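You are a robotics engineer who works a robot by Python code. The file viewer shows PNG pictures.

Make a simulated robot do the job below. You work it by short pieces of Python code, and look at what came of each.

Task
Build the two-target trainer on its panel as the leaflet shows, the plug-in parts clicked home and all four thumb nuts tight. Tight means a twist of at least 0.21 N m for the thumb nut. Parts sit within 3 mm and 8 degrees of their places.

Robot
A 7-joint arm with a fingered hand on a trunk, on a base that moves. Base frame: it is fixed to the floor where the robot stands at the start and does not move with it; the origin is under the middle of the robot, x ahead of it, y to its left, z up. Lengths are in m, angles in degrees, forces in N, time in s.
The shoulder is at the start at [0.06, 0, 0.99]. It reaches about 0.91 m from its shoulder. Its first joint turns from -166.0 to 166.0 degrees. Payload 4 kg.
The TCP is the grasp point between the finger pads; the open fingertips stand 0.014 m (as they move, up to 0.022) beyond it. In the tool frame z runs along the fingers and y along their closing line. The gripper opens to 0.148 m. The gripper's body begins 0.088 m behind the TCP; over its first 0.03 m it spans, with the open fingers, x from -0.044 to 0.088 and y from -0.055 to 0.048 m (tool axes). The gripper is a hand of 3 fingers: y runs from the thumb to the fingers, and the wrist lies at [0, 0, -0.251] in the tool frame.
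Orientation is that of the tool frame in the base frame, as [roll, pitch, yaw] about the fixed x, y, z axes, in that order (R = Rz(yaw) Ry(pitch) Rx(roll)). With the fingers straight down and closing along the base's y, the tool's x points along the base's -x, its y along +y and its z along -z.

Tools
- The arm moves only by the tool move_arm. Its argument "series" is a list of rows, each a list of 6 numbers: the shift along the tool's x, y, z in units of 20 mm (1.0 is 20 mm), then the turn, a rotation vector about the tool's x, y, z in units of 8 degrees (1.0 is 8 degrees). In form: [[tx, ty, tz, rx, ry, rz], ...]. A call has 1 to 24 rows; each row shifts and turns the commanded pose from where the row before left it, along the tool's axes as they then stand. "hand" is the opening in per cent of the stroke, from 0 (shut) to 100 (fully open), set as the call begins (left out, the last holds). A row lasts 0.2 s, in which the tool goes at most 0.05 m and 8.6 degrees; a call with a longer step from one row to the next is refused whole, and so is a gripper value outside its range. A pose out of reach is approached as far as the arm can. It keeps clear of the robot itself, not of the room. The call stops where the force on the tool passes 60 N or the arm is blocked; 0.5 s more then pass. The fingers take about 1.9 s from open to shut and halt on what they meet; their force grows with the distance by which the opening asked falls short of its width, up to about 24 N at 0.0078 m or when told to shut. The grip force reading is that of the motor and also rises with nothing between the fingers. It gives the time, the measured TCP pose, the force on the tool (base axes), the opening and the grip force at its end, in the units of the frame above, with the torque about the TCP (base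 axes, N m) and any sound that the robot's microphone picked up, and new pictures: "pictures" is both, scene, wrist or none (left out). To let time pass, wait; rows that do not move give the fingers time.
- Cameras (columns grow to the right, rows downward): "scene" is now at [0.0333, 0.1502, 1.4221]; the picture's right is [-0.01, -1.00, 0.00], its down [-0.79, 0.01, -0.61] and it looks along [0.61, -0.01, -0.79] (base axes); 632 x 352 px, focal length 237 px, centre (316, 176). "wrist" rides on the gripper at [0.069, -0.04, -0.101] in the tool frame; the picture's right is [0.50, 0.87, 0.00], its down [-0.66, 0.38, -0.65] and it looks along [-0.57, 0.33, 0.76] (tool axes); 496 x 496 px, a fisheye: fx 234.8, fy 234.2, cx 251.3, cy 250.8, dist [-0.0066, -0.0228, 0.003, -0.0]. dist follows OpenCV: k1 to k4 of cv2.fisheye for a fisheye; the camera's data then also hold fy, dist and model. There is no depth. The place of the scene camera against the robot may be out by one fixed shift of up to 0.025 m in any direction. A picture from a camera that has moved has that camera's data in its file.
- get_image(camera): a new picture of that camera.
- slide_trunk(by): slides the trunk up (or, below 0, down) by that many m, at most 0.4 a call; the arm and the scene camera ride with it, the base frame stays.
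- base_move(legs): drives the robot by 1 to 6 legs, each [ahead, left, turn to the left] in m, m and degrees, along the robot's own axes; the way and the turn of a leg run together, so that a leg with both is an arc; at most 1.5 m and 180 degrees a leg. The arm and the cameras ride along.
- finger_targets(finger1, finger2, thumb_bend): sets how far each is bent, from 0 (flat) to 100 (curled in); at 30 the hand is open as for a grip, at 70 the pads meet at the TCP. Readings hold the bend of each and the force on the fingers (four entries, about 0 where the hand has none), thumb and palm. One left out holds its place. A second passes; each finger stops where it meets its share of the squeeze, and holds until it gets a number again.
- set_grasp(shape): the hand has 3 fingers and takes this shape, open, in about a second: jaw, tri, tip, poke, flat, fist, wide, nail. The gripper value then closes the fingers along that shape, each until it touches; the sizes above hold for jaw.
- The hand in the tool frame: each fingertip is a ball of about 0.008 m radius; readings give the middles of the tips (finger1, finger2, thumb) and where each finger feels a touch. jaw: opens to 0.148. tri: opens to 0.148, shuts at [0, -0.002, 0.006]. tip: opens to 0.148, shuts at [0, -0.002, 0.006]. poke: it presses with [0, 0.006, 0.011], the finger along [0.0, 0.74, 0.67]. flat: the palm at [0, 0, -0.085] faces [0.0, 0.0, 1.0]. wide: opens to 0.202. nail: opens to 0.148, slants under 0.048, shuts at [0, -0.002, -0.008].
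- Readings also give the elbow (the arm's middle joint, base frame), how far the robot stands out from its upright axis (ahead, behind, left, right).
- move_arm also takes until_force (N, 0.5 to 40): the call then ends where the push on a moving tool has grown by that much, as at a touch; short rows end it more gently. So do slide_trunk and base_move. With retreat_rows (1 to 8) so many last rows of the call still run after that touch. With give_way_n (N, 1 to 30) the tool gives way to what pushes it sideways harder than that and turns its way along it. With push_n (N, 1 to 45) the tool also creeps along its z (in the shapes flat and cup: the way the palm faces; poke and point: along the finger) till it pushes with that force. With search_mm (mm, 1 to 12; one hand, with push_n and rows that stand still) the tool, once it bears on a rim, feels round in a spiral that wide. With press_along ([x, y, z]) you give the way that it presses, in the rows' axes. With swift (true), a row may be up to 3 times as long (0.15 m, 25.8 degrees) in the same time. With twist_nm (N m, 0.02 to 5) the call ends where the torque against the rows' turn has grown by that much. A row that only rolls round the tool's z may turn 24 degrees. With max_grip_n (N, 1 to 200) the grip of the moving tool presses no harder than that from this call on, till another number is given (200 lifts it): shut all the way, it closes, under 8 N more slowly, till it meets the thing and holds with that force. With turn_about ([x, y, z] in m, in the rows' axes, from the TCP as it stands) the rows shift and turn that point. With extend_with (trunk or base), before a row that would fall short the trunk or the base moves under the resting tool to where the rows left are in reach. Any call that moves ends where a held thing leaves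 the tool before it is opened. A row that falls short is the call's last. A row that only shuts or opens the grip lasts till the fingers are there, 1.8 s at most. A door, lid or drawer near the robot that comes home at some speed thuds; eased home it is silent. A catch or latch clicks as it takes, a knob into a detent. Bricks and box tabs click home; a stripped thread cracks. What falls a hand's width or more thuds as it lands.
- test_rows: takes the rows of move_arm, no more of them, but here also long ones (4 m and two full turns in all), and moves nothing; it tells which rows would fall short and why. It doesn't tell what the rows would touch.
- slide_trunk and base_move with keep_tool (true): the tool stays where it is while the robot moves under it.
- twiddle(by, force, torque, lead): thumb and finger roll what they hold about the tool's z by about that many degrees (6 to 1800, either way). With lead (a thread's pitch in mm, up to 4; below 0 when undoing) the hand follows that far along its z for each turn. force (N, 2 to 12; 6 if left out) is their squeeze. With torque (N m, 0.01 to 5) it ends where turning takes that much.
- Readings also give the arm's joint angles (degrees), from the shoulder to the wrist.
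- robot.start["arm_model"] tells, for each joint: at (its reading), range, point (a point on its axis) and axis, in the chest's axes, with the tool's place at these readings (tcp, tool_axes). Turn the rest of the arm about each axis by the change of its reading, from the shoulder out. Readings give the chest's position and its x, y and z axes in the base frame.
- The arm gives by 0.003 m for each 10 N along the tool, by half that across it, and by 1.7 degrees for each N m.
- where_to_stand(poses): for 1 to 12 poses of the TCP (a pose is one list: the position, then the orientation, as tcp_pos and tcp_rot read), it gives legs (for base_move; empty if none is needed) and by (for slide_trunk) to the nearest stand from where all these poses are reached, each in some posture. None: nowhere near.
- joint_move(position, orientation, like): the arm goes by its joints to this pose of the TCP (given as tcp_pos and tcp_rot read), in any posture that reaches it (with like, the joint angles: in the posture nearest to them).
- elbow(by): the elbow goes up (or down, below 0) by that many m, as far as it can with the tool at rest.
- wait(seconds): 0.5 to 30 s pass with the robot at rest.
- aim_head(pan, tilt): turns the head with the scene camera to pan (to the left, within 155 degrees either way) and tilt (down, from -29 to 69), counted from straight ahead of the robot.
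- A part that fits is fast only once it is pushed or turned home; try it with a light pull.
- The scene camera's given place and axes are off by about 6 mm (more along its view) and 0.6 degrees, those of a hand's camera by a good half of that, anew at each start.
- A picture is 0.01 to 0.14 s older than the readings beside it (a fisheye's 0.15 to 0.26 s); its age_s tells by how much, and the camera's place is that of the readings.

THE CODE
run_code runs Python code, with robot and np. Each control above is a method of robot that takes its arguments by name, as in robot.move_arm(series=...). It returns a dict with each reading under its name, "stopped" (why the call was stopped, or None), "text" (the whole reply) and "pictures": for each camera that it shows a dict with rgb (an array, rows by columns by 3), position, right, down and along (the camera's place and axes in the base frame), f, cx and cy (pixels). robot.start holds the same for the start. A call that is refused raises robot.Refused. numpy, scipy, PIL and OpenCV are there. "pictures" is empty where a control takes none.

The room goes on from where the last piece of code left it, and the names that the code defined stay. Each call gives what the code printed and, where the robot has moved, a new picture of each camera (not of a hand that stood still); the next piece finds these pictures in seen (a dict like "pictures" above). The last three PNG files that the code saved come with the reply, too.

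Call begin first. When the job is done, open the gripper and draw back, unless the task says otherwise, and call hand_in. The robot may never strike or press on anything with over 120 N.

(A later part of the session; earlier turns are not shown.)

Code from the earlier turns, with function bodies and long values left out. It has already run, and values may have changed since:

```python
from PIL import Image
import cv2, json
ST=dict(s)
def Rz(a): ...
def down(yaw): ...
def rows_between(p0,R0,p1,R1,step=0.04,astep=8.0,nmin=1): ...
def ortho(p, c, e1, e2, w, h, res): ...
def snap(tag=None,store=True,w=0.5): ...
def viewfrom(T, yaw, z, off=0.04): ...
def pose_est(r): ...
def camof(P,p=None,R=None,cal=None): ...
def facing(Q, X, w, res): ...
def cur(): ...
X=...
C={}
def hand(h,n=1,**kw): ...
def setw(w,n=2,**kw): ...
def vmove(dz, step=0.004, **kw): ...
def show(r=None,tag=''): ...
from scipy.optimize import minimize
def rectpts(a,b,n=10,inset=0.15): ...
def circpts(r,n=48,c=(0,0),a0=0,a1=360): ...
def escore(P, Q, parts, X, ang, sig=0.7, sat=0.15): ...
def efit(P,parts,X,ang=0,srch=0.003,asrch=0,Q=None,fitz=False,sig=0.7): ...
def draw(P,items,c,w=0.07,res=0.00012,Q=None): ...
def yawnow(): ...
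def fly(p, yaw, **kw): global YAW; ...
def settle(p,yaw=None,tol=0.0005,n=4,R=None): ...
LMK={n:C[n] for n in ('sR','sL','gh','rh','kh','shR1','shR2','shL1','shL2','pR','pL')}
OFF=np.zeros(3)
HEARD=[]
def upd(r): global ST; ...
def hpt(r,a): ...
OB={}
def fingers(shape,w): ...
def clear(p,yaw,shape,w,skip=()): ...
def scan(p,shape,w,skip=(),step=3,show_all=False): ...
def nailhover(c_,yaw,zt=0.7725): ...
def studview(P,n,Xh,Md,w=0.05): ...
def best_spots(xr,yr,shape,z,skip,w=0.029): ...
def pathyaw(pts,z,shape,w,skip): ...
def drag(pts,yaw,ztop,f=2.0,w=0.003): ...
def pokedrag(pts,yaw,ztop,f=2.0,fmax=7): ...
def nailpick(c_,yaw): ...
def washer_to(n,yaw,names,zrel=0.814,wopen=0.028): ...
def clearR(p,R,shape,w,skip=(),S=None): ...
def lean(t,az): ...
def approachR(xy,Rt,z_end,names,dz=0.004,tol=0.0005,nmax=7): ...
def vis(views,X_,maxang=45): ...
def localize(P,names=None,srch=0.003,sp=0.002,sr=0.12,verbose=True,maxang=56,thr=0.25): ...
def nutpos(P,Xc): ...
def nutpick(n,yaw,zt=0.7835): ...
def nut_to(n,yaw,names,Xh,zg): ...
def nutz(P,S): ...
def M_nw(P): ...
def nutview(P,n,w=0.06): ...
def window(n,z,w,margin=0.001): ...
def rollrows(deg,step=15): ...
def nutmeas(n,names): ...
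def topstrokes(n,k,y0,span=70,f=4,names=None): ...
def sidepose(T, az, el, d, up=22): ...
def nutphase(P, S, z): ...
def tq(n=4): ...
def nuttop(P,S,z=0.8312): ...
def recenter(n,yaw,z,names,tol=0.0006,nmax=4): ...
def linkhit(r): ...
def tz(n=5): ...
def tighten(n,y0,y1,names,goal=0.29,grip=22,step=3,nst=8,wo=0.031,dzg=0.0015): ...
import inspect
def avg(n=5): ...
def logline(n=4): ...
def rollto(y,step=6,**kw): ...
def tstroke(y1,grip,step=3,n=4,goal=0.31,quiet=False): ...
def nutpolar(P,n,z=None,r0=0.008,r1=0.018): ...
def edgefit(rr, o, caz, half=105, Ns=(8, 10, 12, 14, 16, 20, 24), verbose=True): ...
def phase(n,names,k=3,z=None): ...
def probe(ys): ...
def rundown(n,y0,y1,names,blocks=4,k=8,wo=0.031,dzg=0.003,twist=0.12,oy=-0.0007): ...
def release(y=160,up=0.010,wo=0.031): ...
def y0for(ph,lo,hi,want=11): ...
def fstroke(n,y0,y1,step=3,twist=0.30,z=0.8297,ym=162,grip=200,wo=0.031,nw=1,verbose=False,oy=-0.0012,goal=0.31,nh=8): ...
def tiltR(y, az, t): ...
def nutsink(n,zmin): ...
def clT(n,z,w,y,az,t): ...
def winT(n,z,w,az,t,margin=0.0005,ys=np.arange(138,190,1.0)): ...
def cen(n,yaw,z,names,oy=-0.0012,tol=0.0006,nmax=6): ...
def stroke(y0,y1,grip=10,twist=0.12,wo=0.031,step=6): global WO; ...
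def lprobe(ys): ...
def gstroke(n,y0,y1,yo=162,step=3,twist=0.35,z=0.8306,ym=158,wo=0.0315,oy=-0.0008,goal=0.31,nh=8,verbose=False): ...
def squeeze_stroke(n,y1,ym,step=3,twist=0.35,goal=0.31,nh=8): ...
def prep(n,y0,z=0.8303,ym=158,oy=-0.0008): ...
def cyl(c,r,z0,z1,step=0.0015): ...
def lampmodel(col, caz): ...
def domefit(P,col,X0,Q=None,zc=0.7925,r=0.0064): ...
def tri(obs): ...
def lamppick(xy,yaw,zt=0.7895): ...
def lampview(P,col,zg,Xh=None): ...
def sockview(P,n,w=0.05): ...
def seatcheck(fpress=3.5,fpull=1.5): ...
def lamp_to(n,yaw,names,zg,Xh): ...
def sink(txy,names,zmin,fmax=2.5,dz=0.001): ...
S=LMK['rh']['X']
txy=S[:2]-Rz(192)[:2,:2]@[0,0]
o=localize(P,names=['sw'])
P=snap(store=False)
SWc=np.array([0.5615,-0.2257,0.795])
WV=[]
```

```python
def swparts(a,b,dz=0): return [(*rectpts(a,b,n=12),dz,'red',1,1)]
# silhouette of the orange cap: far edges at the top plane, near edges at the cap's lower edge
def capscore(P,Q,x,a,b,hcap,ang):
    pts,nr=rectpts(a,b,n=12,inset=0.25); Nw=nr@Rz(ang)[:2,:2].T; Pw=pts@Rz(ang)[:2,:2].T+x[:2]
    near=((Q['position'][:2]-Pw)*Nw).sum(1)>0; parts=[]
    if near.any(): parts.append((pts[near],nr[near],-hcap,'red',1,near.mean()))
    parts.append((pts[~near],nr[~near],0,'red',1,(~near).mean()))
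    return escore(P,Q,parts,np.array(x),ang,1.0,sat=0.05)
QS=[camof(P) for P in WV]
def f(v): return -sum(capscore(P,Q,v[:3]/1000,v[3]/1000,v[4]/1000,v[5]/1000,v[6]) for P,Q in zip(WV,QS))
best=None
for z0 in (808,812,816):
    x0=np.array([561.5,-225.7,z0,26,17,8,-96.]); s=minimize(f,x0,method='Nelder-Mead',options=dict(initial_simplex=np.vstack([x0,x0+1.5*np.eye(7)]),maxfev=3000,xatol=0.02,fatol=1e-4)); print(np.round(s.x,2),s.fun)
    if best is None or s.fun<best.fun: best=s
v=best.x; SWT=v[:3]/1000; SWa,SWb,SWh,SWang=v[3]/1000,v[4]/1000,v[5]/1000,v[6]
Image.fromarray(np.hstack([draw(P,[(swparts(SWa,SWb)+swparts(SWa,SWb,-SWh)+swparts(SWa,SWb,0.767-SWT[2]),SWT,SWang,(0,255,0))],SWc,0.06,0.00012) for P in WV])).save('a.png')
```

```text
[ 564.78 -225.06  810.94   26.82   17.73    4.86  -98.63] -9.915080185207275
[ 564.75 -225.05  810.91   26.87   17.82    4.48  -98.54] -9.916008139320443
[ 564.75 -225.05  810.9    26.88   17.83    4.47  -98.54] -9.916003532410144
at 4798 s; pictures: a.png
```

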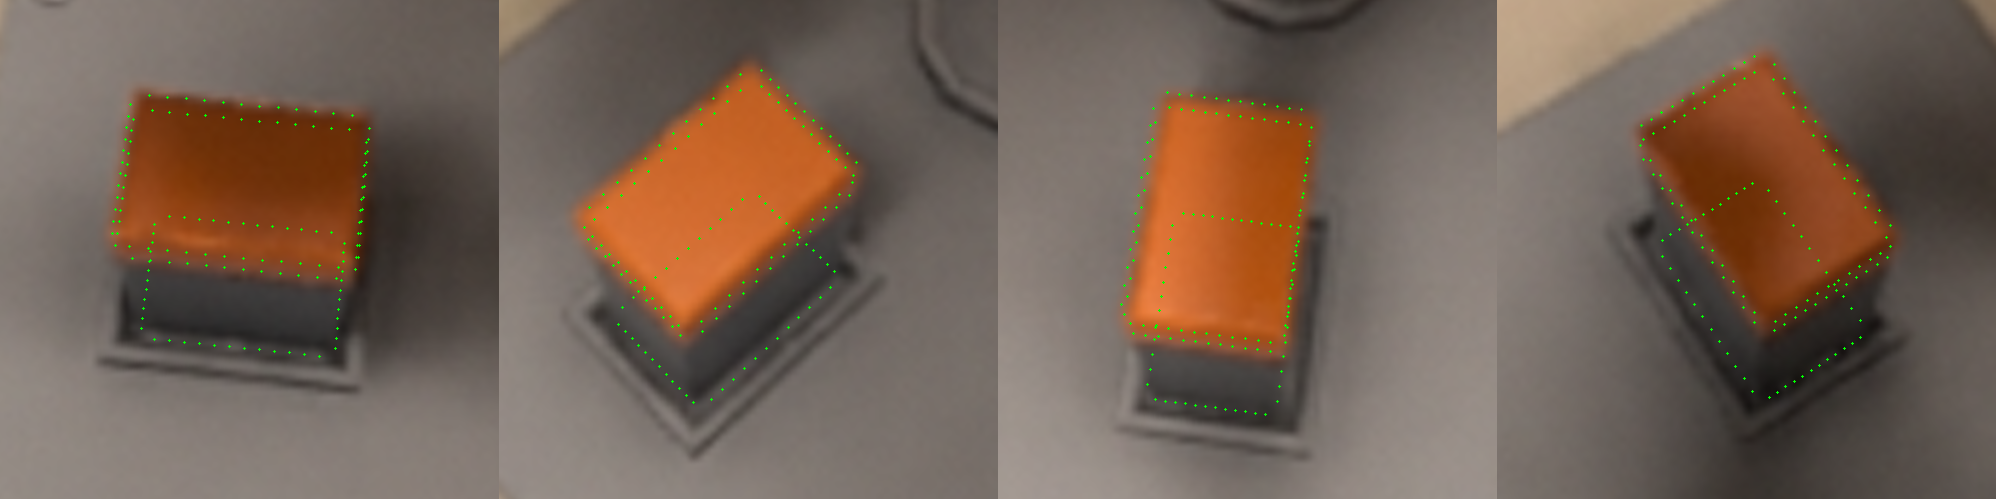

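```python
S=LMK['sw']['X']
for y in (170.7,-9.3):
    ty=down(y)[:2,1]
    for z in (0.817,0.820,0.823):
        print(y,z,[clear([*(S[:2]-0.003*ty),z],y,'tip',w,('sw',)) for w in (0.024,0.032)])
ty=down(171.5)[:2,1]
print(clear([*(SWT[:2]-0.003*ty),0.804],171.5,'tip',0.04,('sw',)))
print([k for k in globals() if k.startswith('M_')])
```

```text
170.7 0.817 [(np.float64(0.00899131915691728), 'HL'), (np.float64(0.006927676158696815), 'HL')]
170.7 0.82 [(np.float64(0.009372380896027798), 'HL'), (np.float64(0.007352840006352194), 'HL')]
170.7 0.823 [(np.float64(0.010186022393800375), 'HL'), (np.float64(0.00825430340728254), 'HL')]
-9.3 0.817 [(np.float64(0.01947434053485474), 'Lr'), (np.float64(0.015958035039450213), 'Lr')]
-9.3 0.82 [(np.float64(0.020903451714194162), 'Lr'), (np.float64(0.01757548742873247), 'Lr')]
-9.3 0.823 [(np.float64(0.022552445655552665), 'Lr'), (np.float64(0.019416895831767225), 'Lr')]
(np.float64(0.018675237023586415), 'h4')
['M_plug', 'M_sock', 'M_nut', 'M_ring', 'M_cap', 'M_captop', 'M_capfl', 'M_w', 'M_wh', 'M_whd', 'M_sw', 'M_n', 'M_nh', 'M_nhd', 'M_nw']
at 4798 s; pictures: none, as the robot has not moved
```

```python
yaw=171.5; txy=SWT[:2]-0.003*ty
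setw(0.038); fly([txy[0],txy[1],0.865],yaw); settle([txy[0],txy[1],0.84],yaw)
P=snap(store=False); Q=camof(P)
def swfit(P,Q,x0,ang0,fz=False):
    def un(v): return np.array([x0[0]+v[0]/1000,x0[1]+v[1]/1000,x0[2]+(v[3]/1000 if fz else 0)]),ang0+v[2]
    best=None
    for st in ([0,0,0,0],[1.5,0,0,0],[-1.5,0,0,0],[0,1.5,0,0],[0,-1.5,0,0]):
        st=np.array(st,float)
        s=minimize(lambda v:-capscore(P,Q,un(v)[0],SWa,SWb,SWh,un(v)[1])+1e-4*v[3]**2,st,method='Nelder-Mead',options=dict(initial_simplex=np.vstack([st,st+np.eye(4)]),xatol=0.02,fatol=1e-4))
        if best is None or s.fun<best.fun: best=s
    return (*un(best.x),-best.fun)
Xs,a_,sc=swfit(P,Q,SWT,SWang); print(Xs,a_,sc)
txy=(Xs[:2]+SWT[:2])/2-0.003*ty; settle([txy[0],txy[1],0.83],yaw)
r=vmove(0.8045-cur()[0][2],0.002,until_force=2.5); show()
if not (r['stopped'] and cur()[0][2]>0.807):
    P0=snap(store=False)
    hand(0,3,max_grip_n=6); logline(3); zg=cur()[0][2]; print(zg)
    P=snap(store=False)
    Image.fromarray(np.hstack([draw(Pp,[(swparts(SWa,SWb)+swparts(SWa,SWb,0.767-SWT[2]),Xs,a_,(0,255,0))],SWc,0.08,0.00012) for Pp in (P0,P)])).save('a.png')
```

```text
[ 0.5642 -0.225   0.8109] -98.58249701019616 2.4492426725583405
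 t 4808.4 p [ 0.5643 -0.2289  0.8048] rpy [-179.8   -0.1  171.5] F [-1.0, -0.1, 0.3] T [0.04, -0.03, 0.02] w 0.0395 gf 0.0 ff [0.0, 0.0, 0.1, 0.1, 0.1, 0.1] stop None {}
y 171.5 F [ 0.5 -0.  -0.3] T [-0.003  0.003  0.01 ] ff [3.5 3.6 3.4] c [0.7 0.6] r 17.0 [[8.8, 8.0, 5.8], [-8.2, 7.5, 6.5], [-0.4, -10.2, 6.4]] [ 31.5 153.2 -91.8] -88.2
0.8045030383553375
at 4812 s; pictures: scene, wrist, a.png
```

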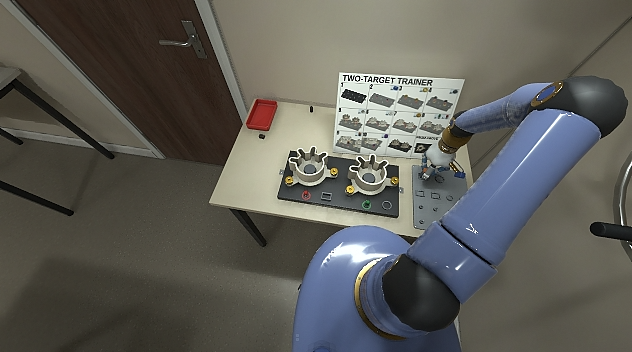

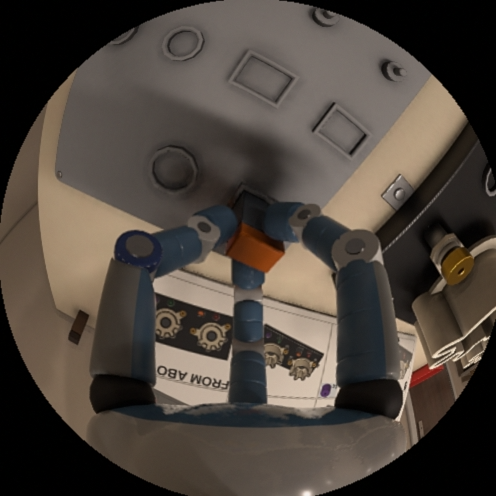

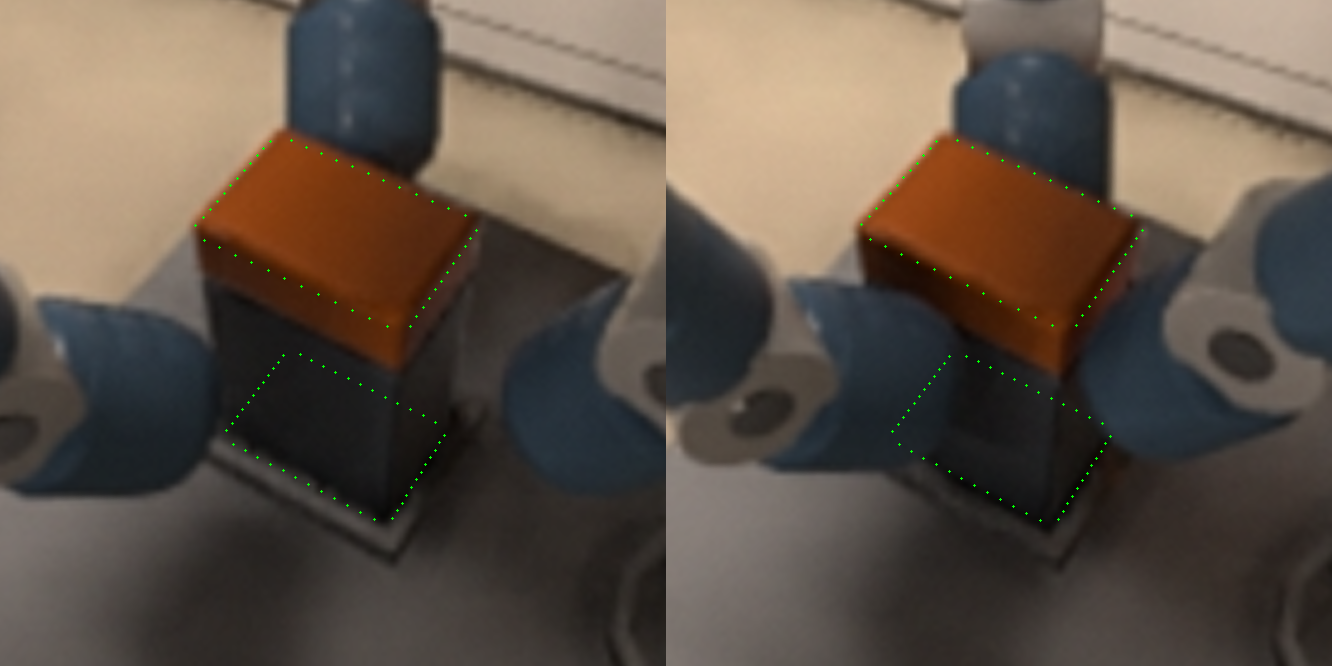

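```python
hand(0,4,max_grip_n=9); logline(3)
vmove(0.010,0.002); logline(3); vmove(0.035,0.006); logline(3)
def swinhand(P,plot=True):
    Q=camof(P,np.zeros(3),down(0)); Xh,ah,sc=swfit(P,Q,np.array([0,-0.0035,SWT[2]-zg]),90)
    im=draw(P,[(swparts(SWa,SWb)+swparts(SWa,SWb,0.767-SWT[2]),Xh,ah,(0,255,0))],[0,-0.003,-0.012],0.07,0.0001,Q=Q)
    return Xh,ah,sc,(255*(im/255.)**0.6).astype(np.uint8)
SWh=0.007
P=snap(store=False); Xh,ah,sc,im=swinhand(P); print(Xh,ah,sc); Image.fromarray(im).save('a.png')
```

```text
y 171.5 F [ 0.2 -0.6  0.3] T [ 0.013  0.01  -0.007] ff [5.  5.2 5.1] c [1.  1.9] r 16.1 [[9.0, 9.5, 6.1], [-7.8, 8.4, 6.5], [0.2, -8.6, 5.1]] [ 28.3 158.8 -94. ] -88.2
y 171.5 F [-0.7  0.1 -0.3] T [ 0.013  0.    -0.01 ] ff [5.5 5.6 4.6] c [0.7 2.1] r 16.3 [[9.5, 8.7, 6.5], [-8.6, 8.3, 6.1], [0.3, -8.4, 4.7]] [ 27.2 160.4 -92.9] -88.5
y 171.5 F [-0.1  0.1 -0.4] T [0.017 0.003 0.017] ff [6.  6.3 4.4] c [0.6 1.4] r 15.7 [[9.1, 9.4, 5.0], [-7.9, 7.7, 5.6], [0.2, -8.9, 5.1]] [ 30.1 156.5 -92.4] -89.8
[ 0.0001 -0.0045  0.0064] 86.10027237585058 2.429113020378835
at 4819 s; pictures: scene, wrist, a.png
```

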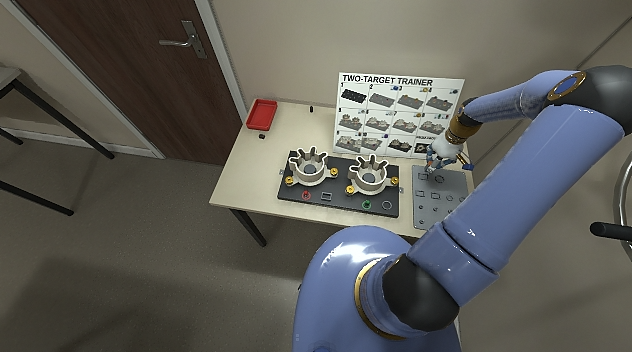

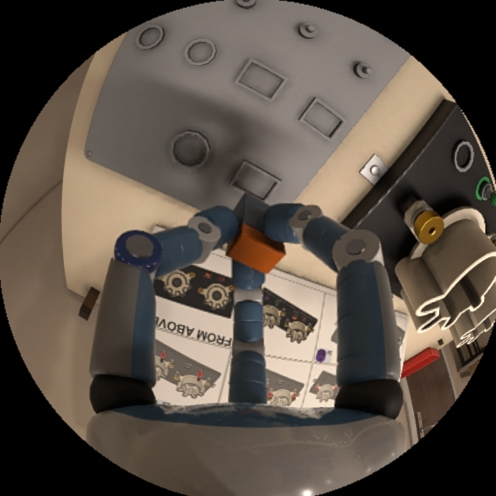

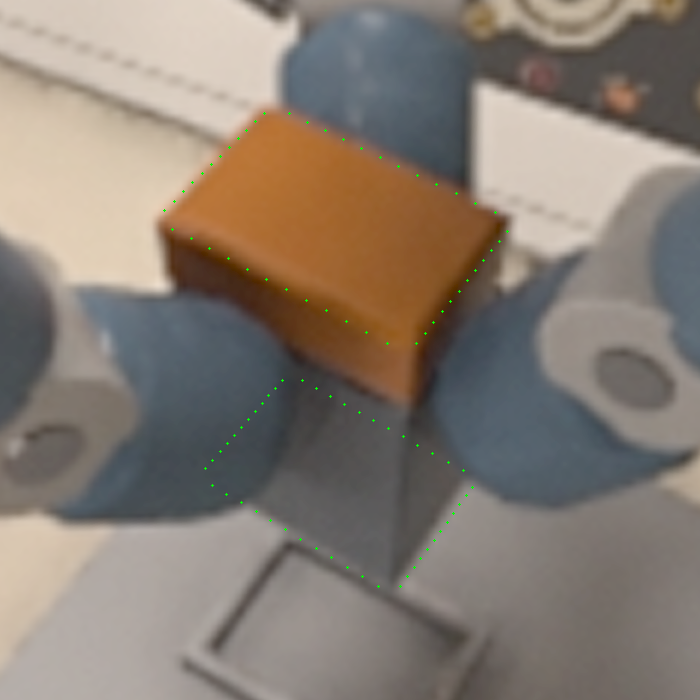

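```python
vmove(0.925-cur()[0][2],0.015); S=LMK['sw']['X']; yaw=260.73-ah; YAW=yawnow()%360
txy=S[:2]-Rz(yaw)[:2,:2]@Xh[:2]
fly([txy[0],txy[1],0.925],yaw,step=0.025); fly([txy[0],txy[1],0.885],yaw,step=0.01)
P=snap(store=False); Xh,ah,sc,im=swinhand(P); print(Xh,ah,sc)
for nm in (['sw'],['rh'],['gh'],['kh']):
    o=localize(P,names=nm); print(nm,None if o is None else o[0])
Image.fromarray(im).save('b.png')
localize(P,names=['sw','rh','gh']); sockview(P,'sw',0.09)
```

```text
[ 0.0005 -0.005   0.0064] 88.19577220134637 2.4509106994723253
loc d(mm) [ 0.52 -0.66  0.02] rot [-0. -0. -0.] {'sw': [-0.0, 0.0]}
['sw'] [0.4638 0.1383 0.8849]
no landmarks
['rh'] None
loc d(mm) [ 0.16 -1.43  0.16] rot [-0.01  0.    0.  ] {'gh': [-0.0, -0.0]}
['gh'] [0.4634 0.1376 0.885 ]
no landmarks
['kh'] None
loc d(mm) [ 0.06 -0.93  1.1 ] rot [-0.01  0.   -0.02] {'sw': [0.0, 0.1], 'gh': [-0.1, -0.1]}
at 4826 s; pictures: scene, wrist, b.png, a.png
```

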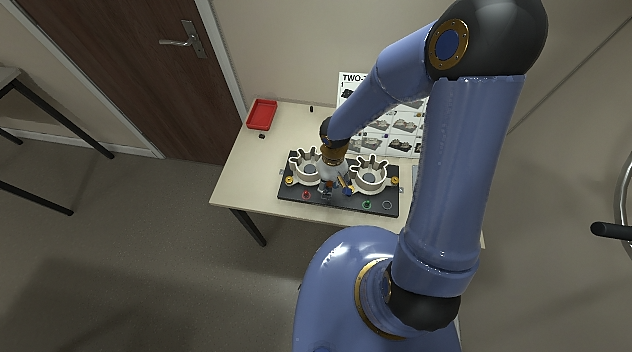

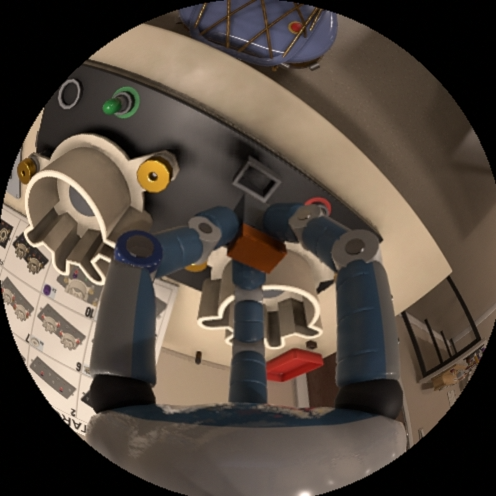

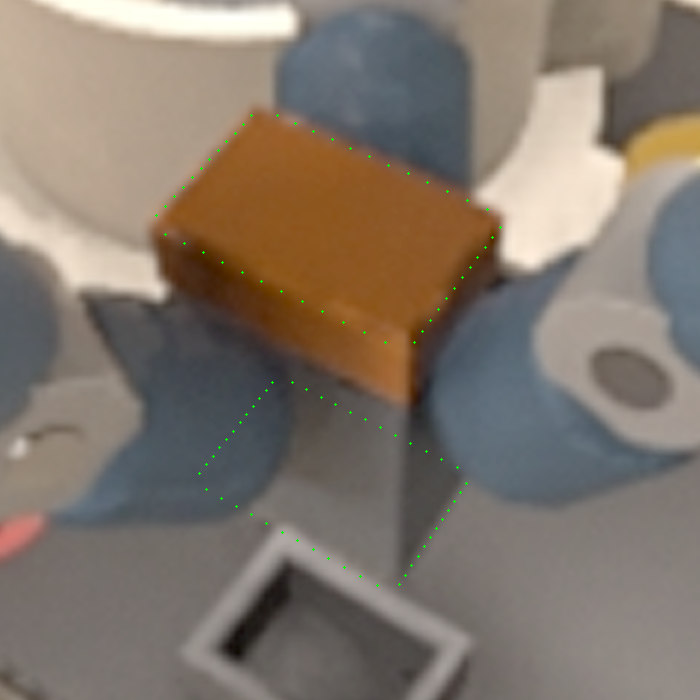

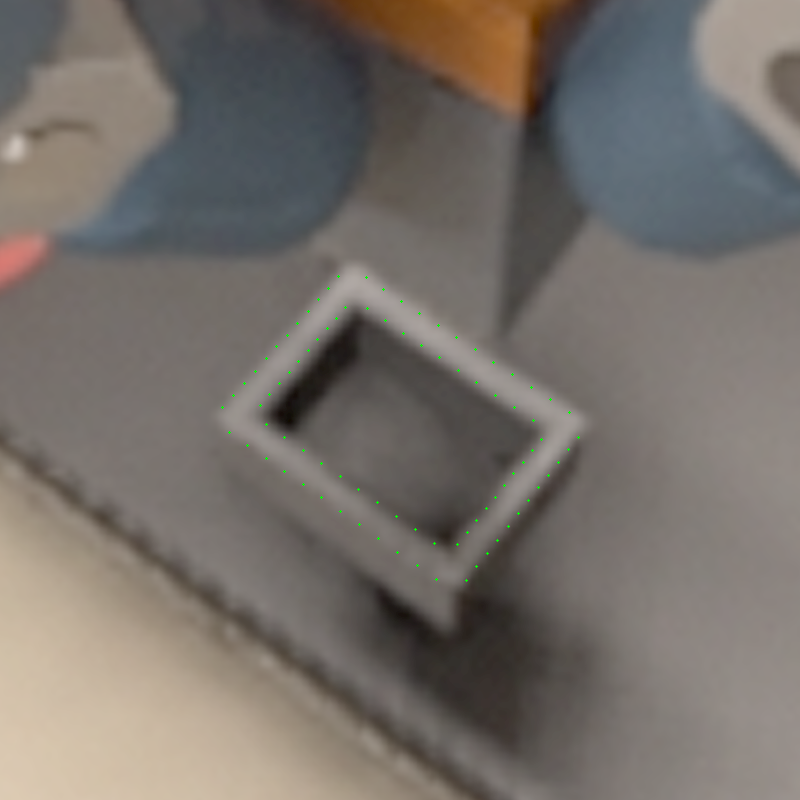

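```python
o=localize(P,names=['sw']); Q=camof(P,*o); Sn=np.array([*C['shR2']['X'][:2],0.8278]); d=Q['position']-Sn; caz=np.degrees(np.arctan2(d[1],d[0]))
parts=[(*circpts(0.0131,30,a0=caz+100,a1=caz+260),0,'yellow',1,1),(*circpts(0.0131,16,a0=caz-50,a1=caz+50),-0.008,'yellow',1,0.5),(*circpts(0.003,16),0,'g',-1,0.5)]
Xn,_,sc=efit(P,parts,Sn,0,0.002,0,Q=Q); print(Xn,Sn,sc)
LMK['nR2']=dict(X=Xn,parts=parts,ang=0)
Xb=Xh[:2]+[-0.001,0.0005]; yaw=260.73-ah; txy=S[:2]-Rz(yaw)[:2,:2]@Xb; ztip=S[2]+zg-0.767; print(yaw,txy,ztip)
P=approachR(txy,down(yaw),ztip+0.003,['nR2'],tol=0.0004,nmax=12,dz=0.004)
Xh2,ah2,sc,im=swinhand(P); print(Xh2,ah2,sc); Image.fromarray(im).save('b.png')
o=localize(P,names=['nR2']); print(o[0]); sockview(P,'sw',0.06)
```

```text
loc d(mm) [ 0.52 -0.66  0.02] rot [-0. -0. -0.] {'sw': [-0.0, 0.0]}
[0.4782 0.0661 0.8278] [0.4778 0.0654 0.8278] 1.3213466640194236
172.53422779865366 [0.4638 0.1417] 0.8347658878571659
  appr [-0.01  3.31] h 47.2 [0.09, -0.24, -0.04] [6.  6.3 0.  0.  3.8 0. ]
  appr [0.07 0.03] h 25.7 [-0.33, 0.29, -0.63] [6.  6.3 0.1 0.  3.9 0. ]
  appr [-1.55 -0.67] h 13.8 [0.01, 0.11, 0.03] [6.5 6.3 0.  0.1 3.7 0. ]
no landmarks
  appr [ 1.16 -0.17] h 7.2 [0.39, 0.08, -0.42] [6.7 6.7 0.1 0.  3.3 0. ]
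no landmarks
  appr [ 0.89 -0.18] h 3.4 [0.1, 0.36, -0.56] [6.2 6.6 0.  0.  3.7 0. ]
no landmarks
  appr [-0.01  0.17] h -0.2 [0.19, -0.12, -0.67] [7.4 7.6 0.  0.  4.4 0.1]
[ 0.0004 -0.0062  0.0064] 90.21659682245739 2.426232025550011
no landmarks
Traceback (most recent call last):
  File "code190", line 8, in <module>
    o=localize(P,names=['nR2']); print(o[0]); sockview(P,'sw',0.06)
                                       ~^^^
TypeError: 'NoneType' object is not subscriptable
at 4835 s; pictures: scene, wrist, b.png
```

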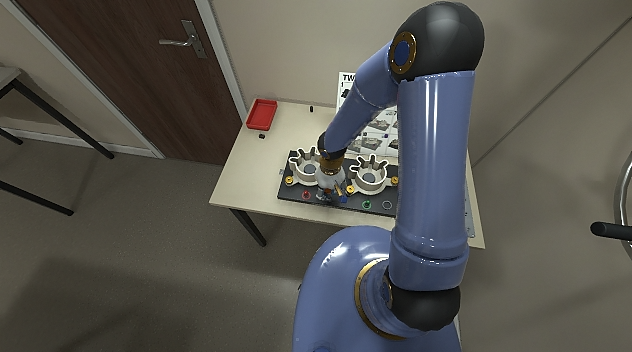

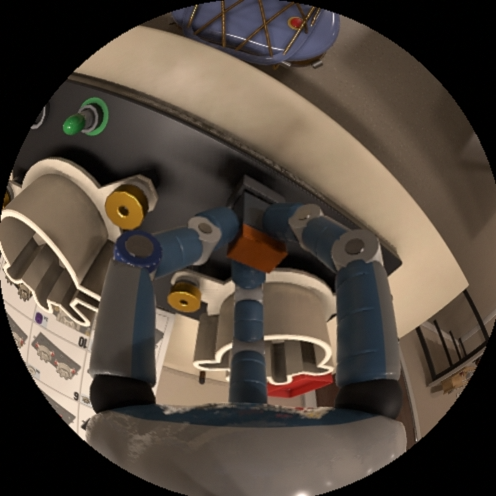

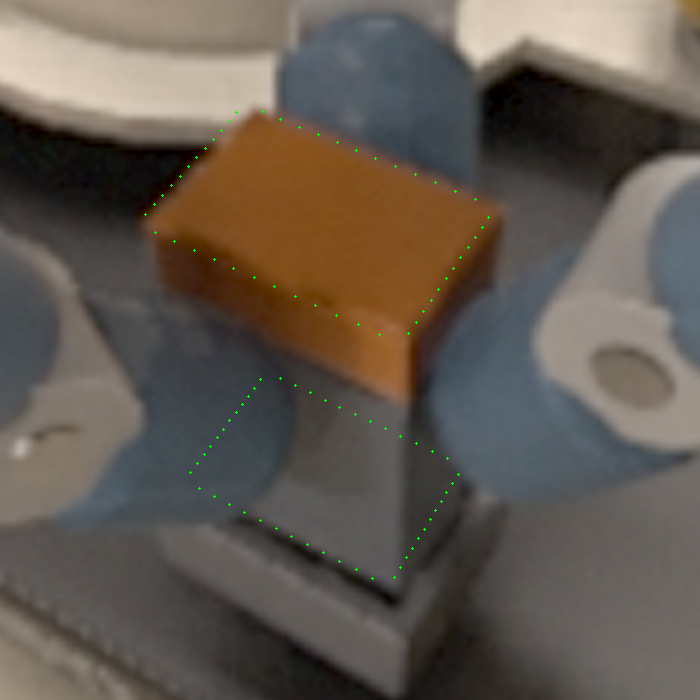

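```python
def swalign(k=4,w=0.05):
    acc=[]
    for i in range(k):
        P=snap(store=False); acc.append(P['rgb'].astype(float))
    P['rgb']=np.mean(acc,0).astype(np.uint8); p,R=pose_est(P['r']); p=p+OFF; Q=camof(P,p,R); S=LMK['sw']['X']
    e1=np.array([*hpt(1,-99.27)[:2],0]); e2=np.array([*hpt(1,-9.27)[:2],0])
    im=ortho(Q,S,e1,e2,w,w,w/1000).astype(float); im=(255*np.clip(im/np.percentile(im,97),0,1)**0.75).astype(np.uint8).copy()
    for a,b in ((0.0143,0.0095),(0.0175,0.0129)):
        cv2.rectangle(im,(int(500-a/w*1000),int(500-b/w*1000)),(int(500+a/w*1000),int(500+b/w*1000)),(0,255,0),1)
    print('tcp',p,'cam',Q['position'],'yaw',yawnow()); return P,Q,im
P,Q,im=swalign(); Image.fromarray(im).save('a.png')
```

```text
tcp [0.4638 0.1415 0.8376] cam [0.3887 0.1129 0.9353] yaw 172.7144078574012
at 4837 s; pictures: scene, wrist, a.png
```

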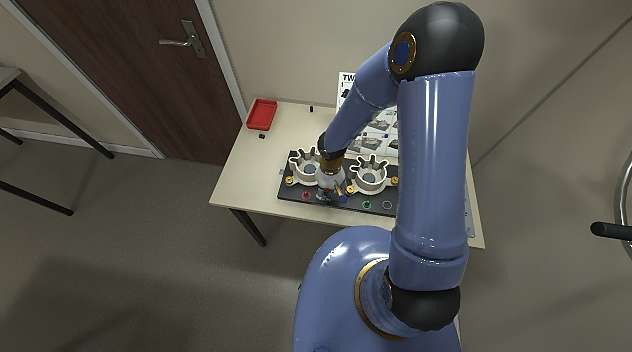

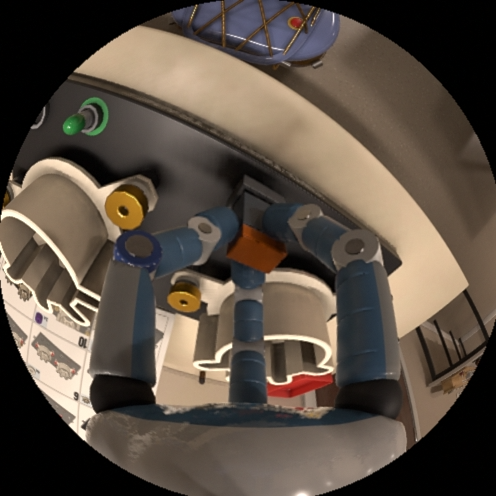

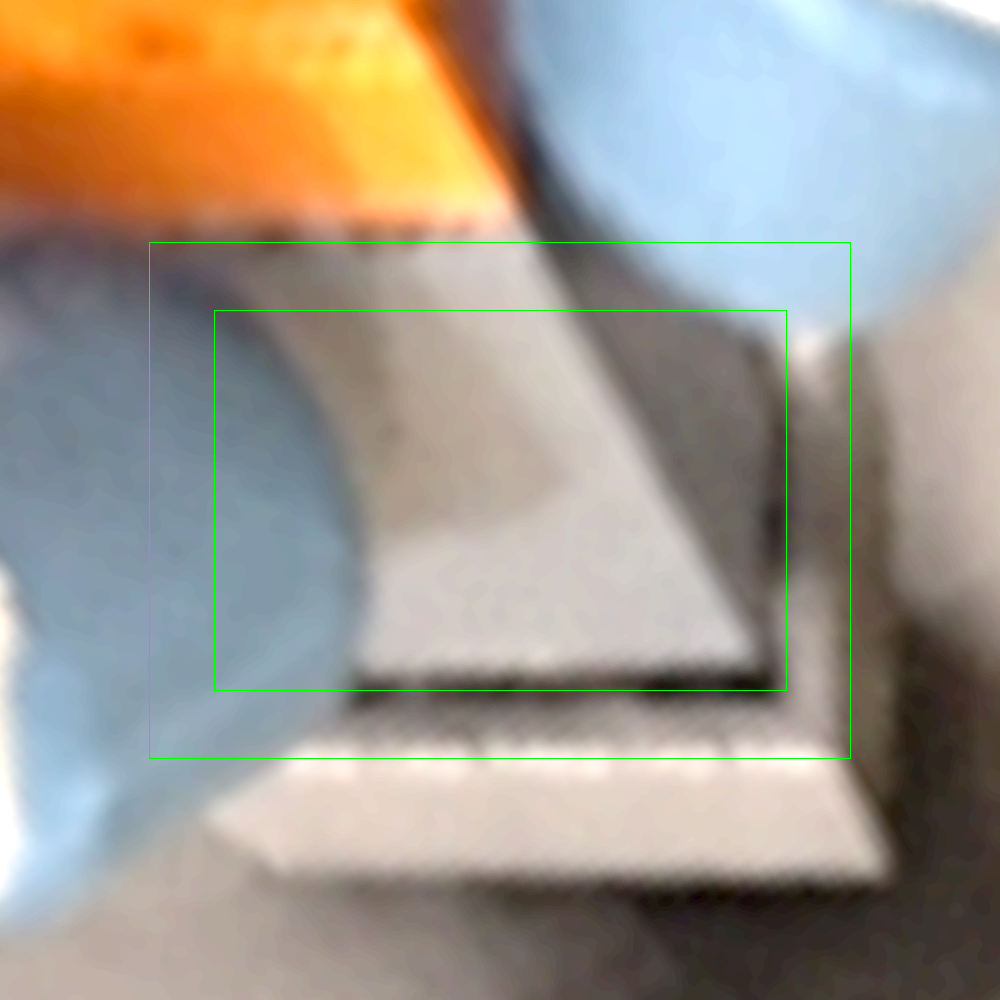

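```python
def adj(d1,d2,dz,dyaw=0,**kw):
    e1=np.array([*hpt(1,-99.27)[:2],0]); e2=np.array([*hpt(1,-9.27)[:2],0]); p0,R0=cur(); c=np.array([*LMK['sw']['X'][:2],p0[2]])
    Rr_=Rz(dyaw); p1=c+Rr_@(p0-c)+(e1*d1+e2*d2+np.array([0,0,dz]))/1000
    return upd(robot.move_arm(series=rows_between(p0,R0,p1,Rr_@R0,0.0007,1.0),until_force=2.5,**kw))
r=adj(-0.4,0.8,-2,-1.7); logline(3); print(r['stopped'])
P,Q,im=swalign(); Image.fromarray(im).save('a.png')
```

```text
y 170.8 F [-0.2 -0.1 -0.2] T [-0.007  0.007  0.003] ff [7.8 8.2 3.9] c [1.3 0.4] r 15.8 [[9.9, 8.5, 4.5], [-8.0, 7.1, 5.1], [-0.2, -9.3, 4.8]] [ 32.4 155.1 -96.5] -26.1
None
tcp [0.4649 0.1412 0.8356] cam [0.3889 0.1152 0.9333] yaw 170.79101152770673
at 4841 s; pictures: scene, wrist, a.png
```

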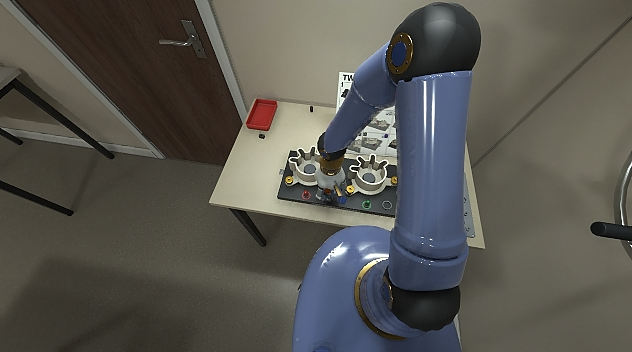

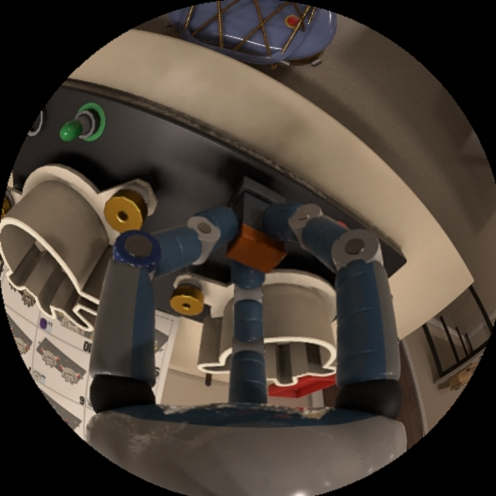

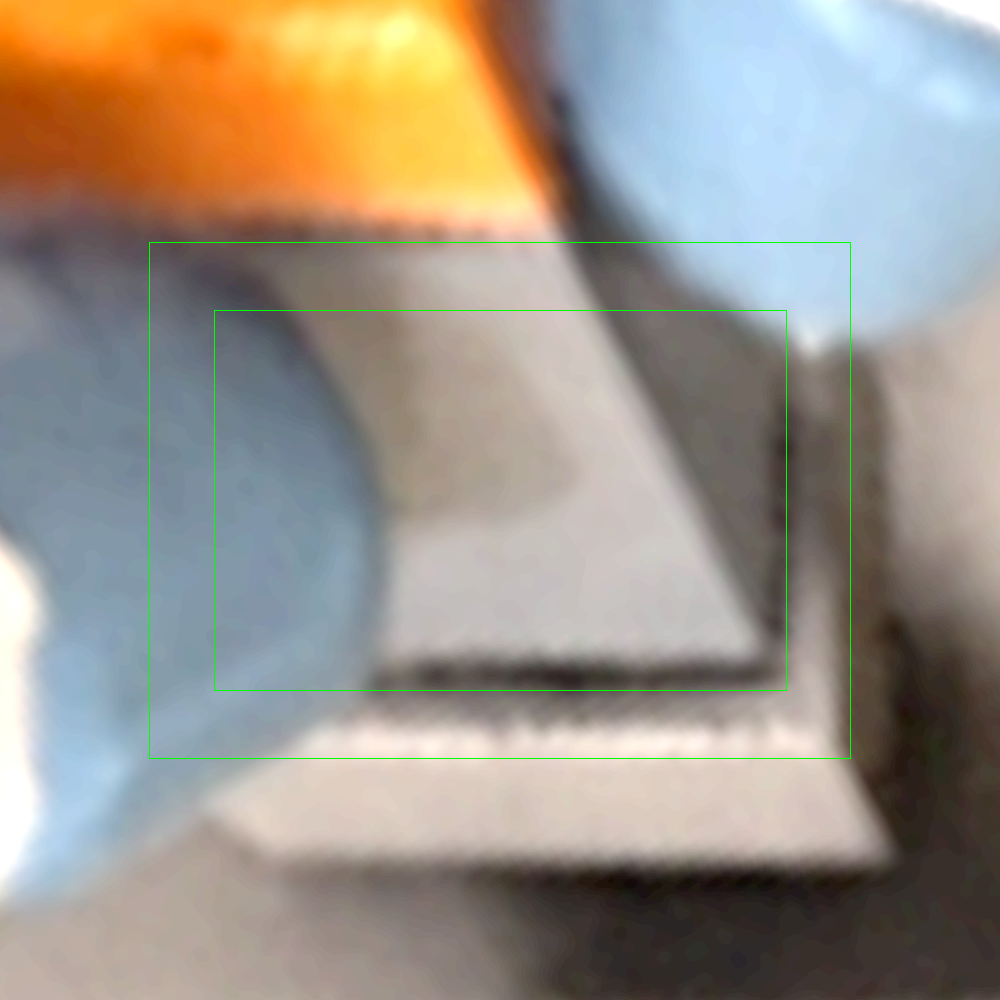

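```python
n0=len(HEARD)
for k in range(6):
    r=adj(0,0,-1); F,T,tp,ff,r2=avg(3); print('   z',np.round(cur()[0],4),np.round(F,1),np.round(T,2),np.round(ff[[0,1,4]],1),r['stopped'] is not None)
    if F[2]>1.5 or np.linalg.norm(F[:2])>2.5: break
P,Q,im=swalign(2); Image.fromarray(im).save('a.png')
```

```text
z [0.4648 0.1416 0.8355] [ 0.2  0.5 -0.2] [ 0.02 -0.01 -0.01] [7.8 8.2 3.9] False
   z [0.4647 0.1425 0.8335] [-0.1 -0.7 -0.8] [-0.01 -0.    0.  ] [7.8 8.2 3.8] False
   z [0.4643 0.1417 0.832 ] [-0.3  0.2 -0.8] [-0.01  0.   -0.02] [8.4 8.5 4.3] False
   z [0.4642 0.1426 0.8315] [ 0.5 -0.6 -0.5] [-0.01 -0.03  0.01] [8.5 9.  4.6] False
   z [0.4641 0.142  0.8309] [ 0.9 -0.1 -0.5] [-0.02 -0.03  0.  ] [8.6 9.  4.6] False
   z [0.4644 0.1411 0.8297] [0.6 0.9 0. ] [ 0.01 -0.03 -0.  ] [8.8 8.9 4.5] False
tcp [0.4643 0.1415 0.8297] cam [0.3882 0.1154 0.9275] yaw 170.87332489685897
at 4852 s; pictures: scene, wrist, a.png
```

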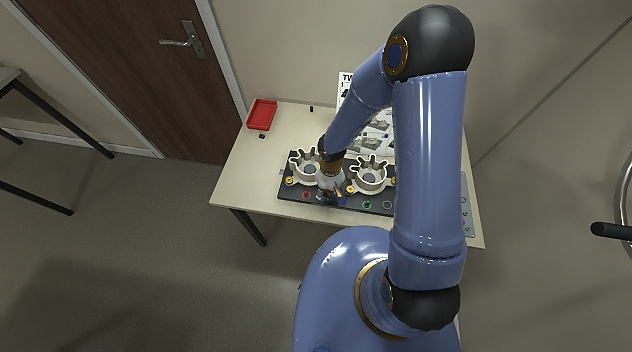

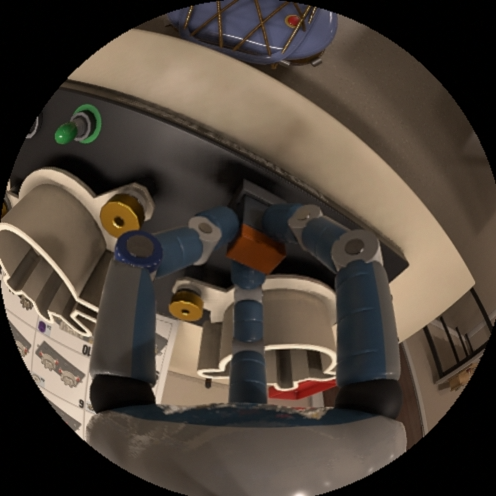

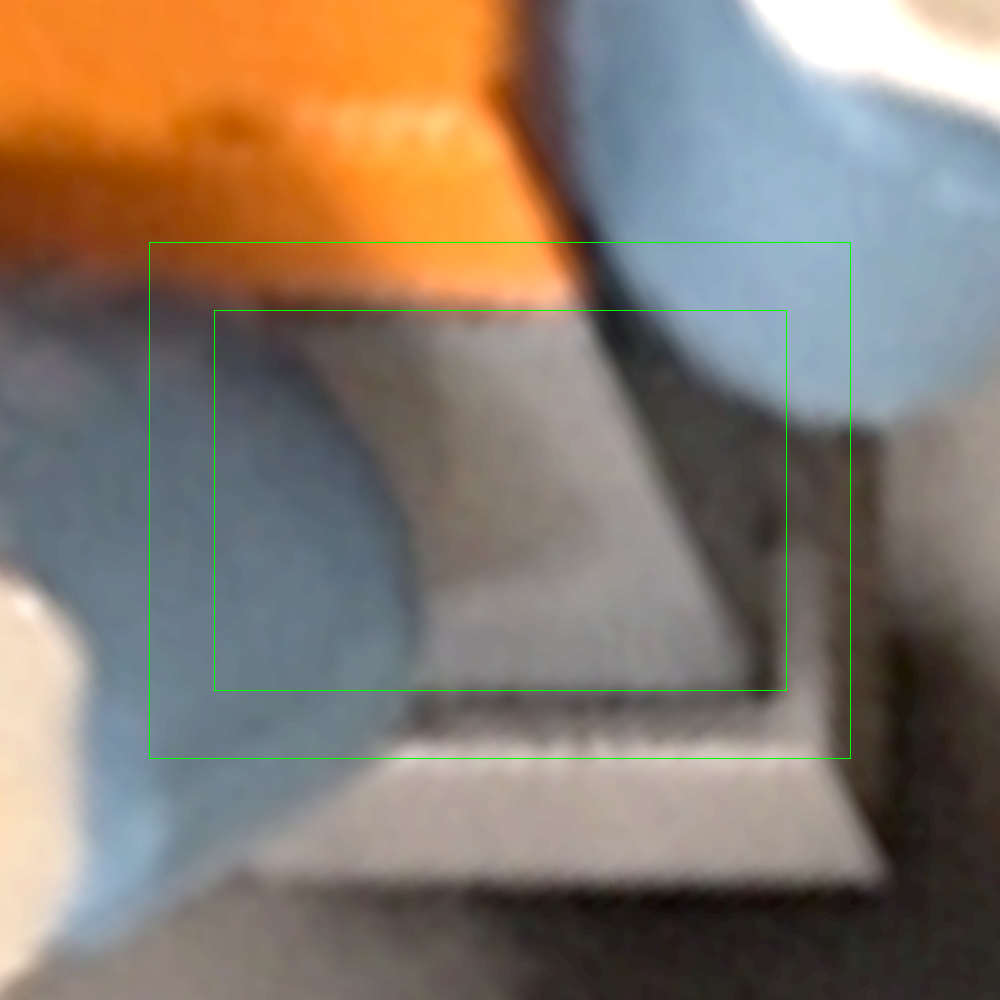

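```python
n0=len(HEARD); F=np.array([0.6,0.3,0])
for k in range(18):
    p0,R0=cur(); e=np.clip(F[:2]*0.0002,-0.0004,0.0004)*(np.abs(F[:2])>0.7)
    r=upd(robot.move_arm(series=rows_between(p0,R0,p0+[e[0],e[1],-0.001],R0,0.0005),until_force=3.5)); F,T,tp,ff,r2=avg(3)
    print('   z',np.round(cur()[0],4),np.round(F,1),np.round(T,2),np.round(ff[[0,1,4]],1),r['stopped'] is not None)
    if F[2]>3.5 or np.linalg.norm(F[:2])>4 or len(HEARD)>n0 or cur()[0][2]<0.816: break
P,Q,im=swalign(2,0.07); Image.fromarray(im).save('a.png')
```

```text
z [0.4643 0.1415 0.8286] [ 0.3  0.6 -0.2] [-0.01  0.01  0.02] [9.5 9.3 4.3] False
   z [0.4641 0.1415 0.8278] [ 0.9 -0.2 -0.8] [ 0.01 -0.01  0.02] [9.5 9.4 4.3] False
   z [0.4648 0.1407 0.8261] [ 0.1  0.1 -0.7] [0.   0.01 0.  ] [7.4 7.9 3.1] False
   z [0.4651 0.1407 0.8257] [-0.7  0.4 -0.5] [-0.03 -0.02  0.01] [8.4 8.5 3.8] False
   z [0.4645 0.1409 0.8249] [ 0.3  0.2 -0. ] [0.01 0.01 0.02] [8.3 8.5 3.7] False
   z [0.4643 0.1413 0.8236] [ 0.2 -0.2 -0.2] [ 0.   -0.    0.02] [8.2 8.5 3.8] False
   z [0.4645 0.1409 0.8227] [ 0.3 -0.3 -0.3] [ 0.02 -0.01  0.01] [8.2 8.5 3.9] False
   z [0.4649 0.1418 0.8221] [ 0.3 -0.1 -0.9] [-0.01  0.01 -0.02] [8.3 8.7 3.6] False
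   z [0.4651 0.1421 0.8201] [ 0.3 -0.4 -0.4] [-0.   -0.01 -0.  ] [8.9 8.8 3.9] False
   z [0.4644 0.1404 0.8199] [-0.1  0.8  0. ] [ 0.03 -0.   -0.01] [9.  8.9 3.4] False
   z [0.4645 0.141  0.8195] [ 0.2  0.7 -0.6] [-0.   -0.01 -0.  ] [9.1 9.1 3.4] False
   HEARD snap at 4872.6
   z [0.4651 0.1419 0.8189] [ 0.3 -1.   0.4] [0.01 0.   0.  ] [10.1 10.   4.3] True
tcp [0.4651 0.1419 0.8189] cam [0.3891 0.1158 0.9167] yaw 170.88355346573672
at 4875 s; pictures: scene, wrist, a.png
```

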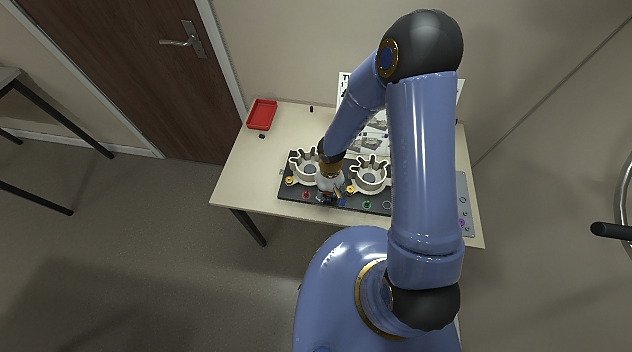

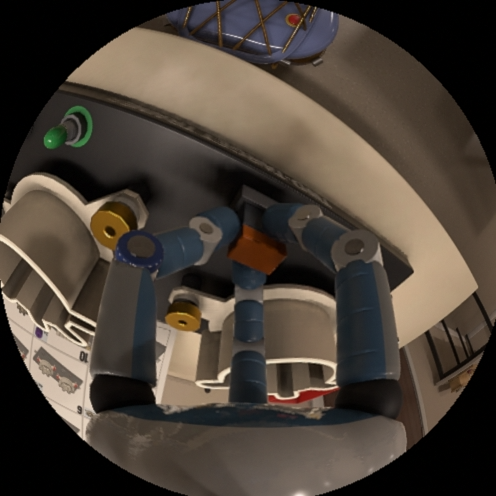

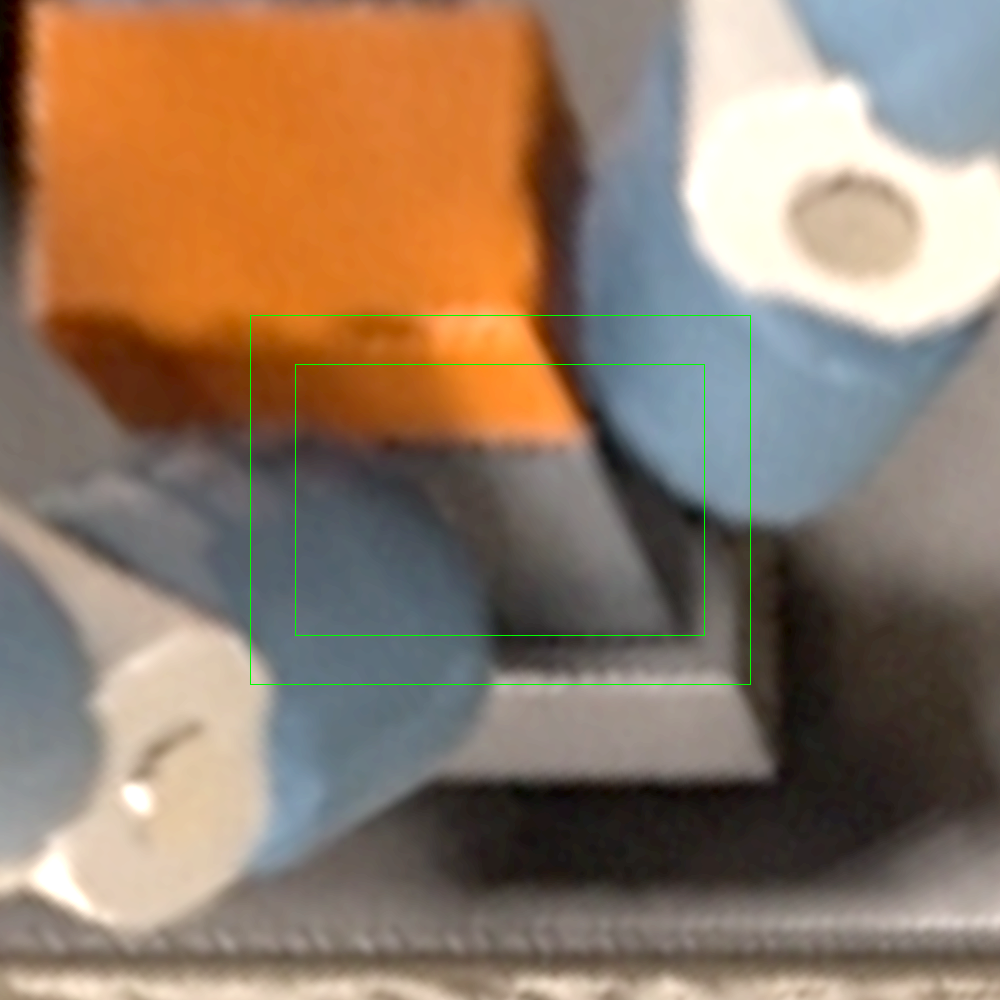

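```python
seatcheck()
setw(0.036); show(); vmove(0.045,0.005); P=snap(store=False); localize(P,names=['nR2']); sockview(P,'sw',0.08); Image.open('a.png').save('b.png')
Xs2,a2,sc=swfit(P,camof(P),np.array([*LMK['sw']['X'][:2],0.8255]),-99.27); print(Xs2,a2,sc,LMK['sw']['X'])
OB.pop('sw',None)
YAW=yawnow()%360; vmove(0.91-cur()[0][2],0.02)
print('knob',scan([*X['knob'][:2],0.787],'tip',0.034,('knob',),show_all=True))
print('knob',scan([*X['knob'][:2],0.784],'tip',0.034,('knob',),show_all=True))
KN=np.array([0.3801,-0.306,0.778]); NV=[]
for y,off in [(150,0.07),(90,0.07),(40,0.07)]:
    p,R=viewfrom(KN,y,0.83,off=off); fly([p[0],p[1],max(0.83,cur()[0][2])],y); fly(p,y); NV.append(snap(store=False)); print(np.round(p,3),np.round(ST['elbow'],2))
Image.fromarray(np.hstack([(255*(facing(camof(P),KN,0.06,0.00012)[0]/255.)**0.7).astype(np.uint8) for P in NV])).save('a.png')
```

```text
press [0.4651 0.1419 0.8189] [ 0.7 -0.7  1. ]
   press [0.4648 0.1412 0.8184] [ 0.2 -1.1  3.6]
   pull [0.4648 0.1412 0.8184] [ 0.3 -0.9  3.7]
   pull [0.4647 0.1418 0.8185] [ 0.  -1.1  1.9]
   pull [0.465  0.1417 0.819 ] [-0.6 -0.1 -1.2]
   pull [0.4649 0.1417 0.8189] [ 0.6 -0.3 -1.7]
   press [0.4651 0.1419 0.8189] [-0.3 -0.4 -0.3]
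   press [0.4651 0.1419 0.8189] [-0.1 -0.3  0.6]
   press [0.4649 0.1419 0.8184] [-0.1 -0.3  3.2]
 t 4888.7 p [0.4654 0.1423 0.8178] rpy [-179.8    0.   170.9] F [-0.5, -0.5, -0.5] T [-0.02, 0.02, 0.01] w 0.0368 gf 0.1 ff [0.0, 0.1, 0.0, 0.1, 0.0, 0.1] stop None {'mean force': [-0.22, -0.03, 1.49]}
no landmarks
[0.4659 0.1472 0.8255] -99.0695189409691 2.446253189452929 [0.4649 0.1461 0.7973]
0:-3.4 3:-4.8 6:-6.2 9:-7.5 12:-7.8 15:-7.9 18:-7.8 21:-8.1 24:-7.6 27:-6.8 30:-5.8 33:-4.5 36:-3.1 39:-1.9 42:-1.2 45:-0.4 48:0.5 51:1.5 54:2.6 57:3.1 60:3.4 63:4.0 66:4.9 69:6.0 72:7.3 75:8.7 78:9.9 81:9.5 84:8.4 87:7.2 90:6.1 93:5.0 96:3.9 99:2.8 102:1.7 105:0.7 108:-0.2 111:-1.0 114:-1.7 117:-2.2
knob (78, np.float64(9.9), 'peg2')
0:-5.4 3:-5.3 6:-6.2 9:-7.5 12:-8.2 15:-7.9 18:-7.9 21:-8.2 24:-7.9 27:-7.6 30:-6.3 33:-5.4 36:-5.1 39:-4.4 42:-3.4 45:-2.3 48:-1.2 51:0.0 54:0.8 57:0.9 60:1.3 63:2.1 66:3.2 69:4.4 72:5.9 75:7.2 78:8.3 81:8.8 84:7.6 87:6.4 90:5.1 93:3.9 96:2.7 99:1.5 102:0.3 105:-0.9 108:-2.0 111:-3.1 114:-4.2 117:-5.0
knob (81, np.float64(8.8), 'peg7')
[ 0.39  -0.306  0.83 ] [ 0.26 -0.2   1.36]
[ 0.385 -0.314  0.83 ] [ 0.28 -0.19  1.37]
[ 0.377 -0.315  0.83 ] [ 0.31 -0.17  1.37]
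at 4903 s; pictures: scene, wrist, b.png, a.png
```

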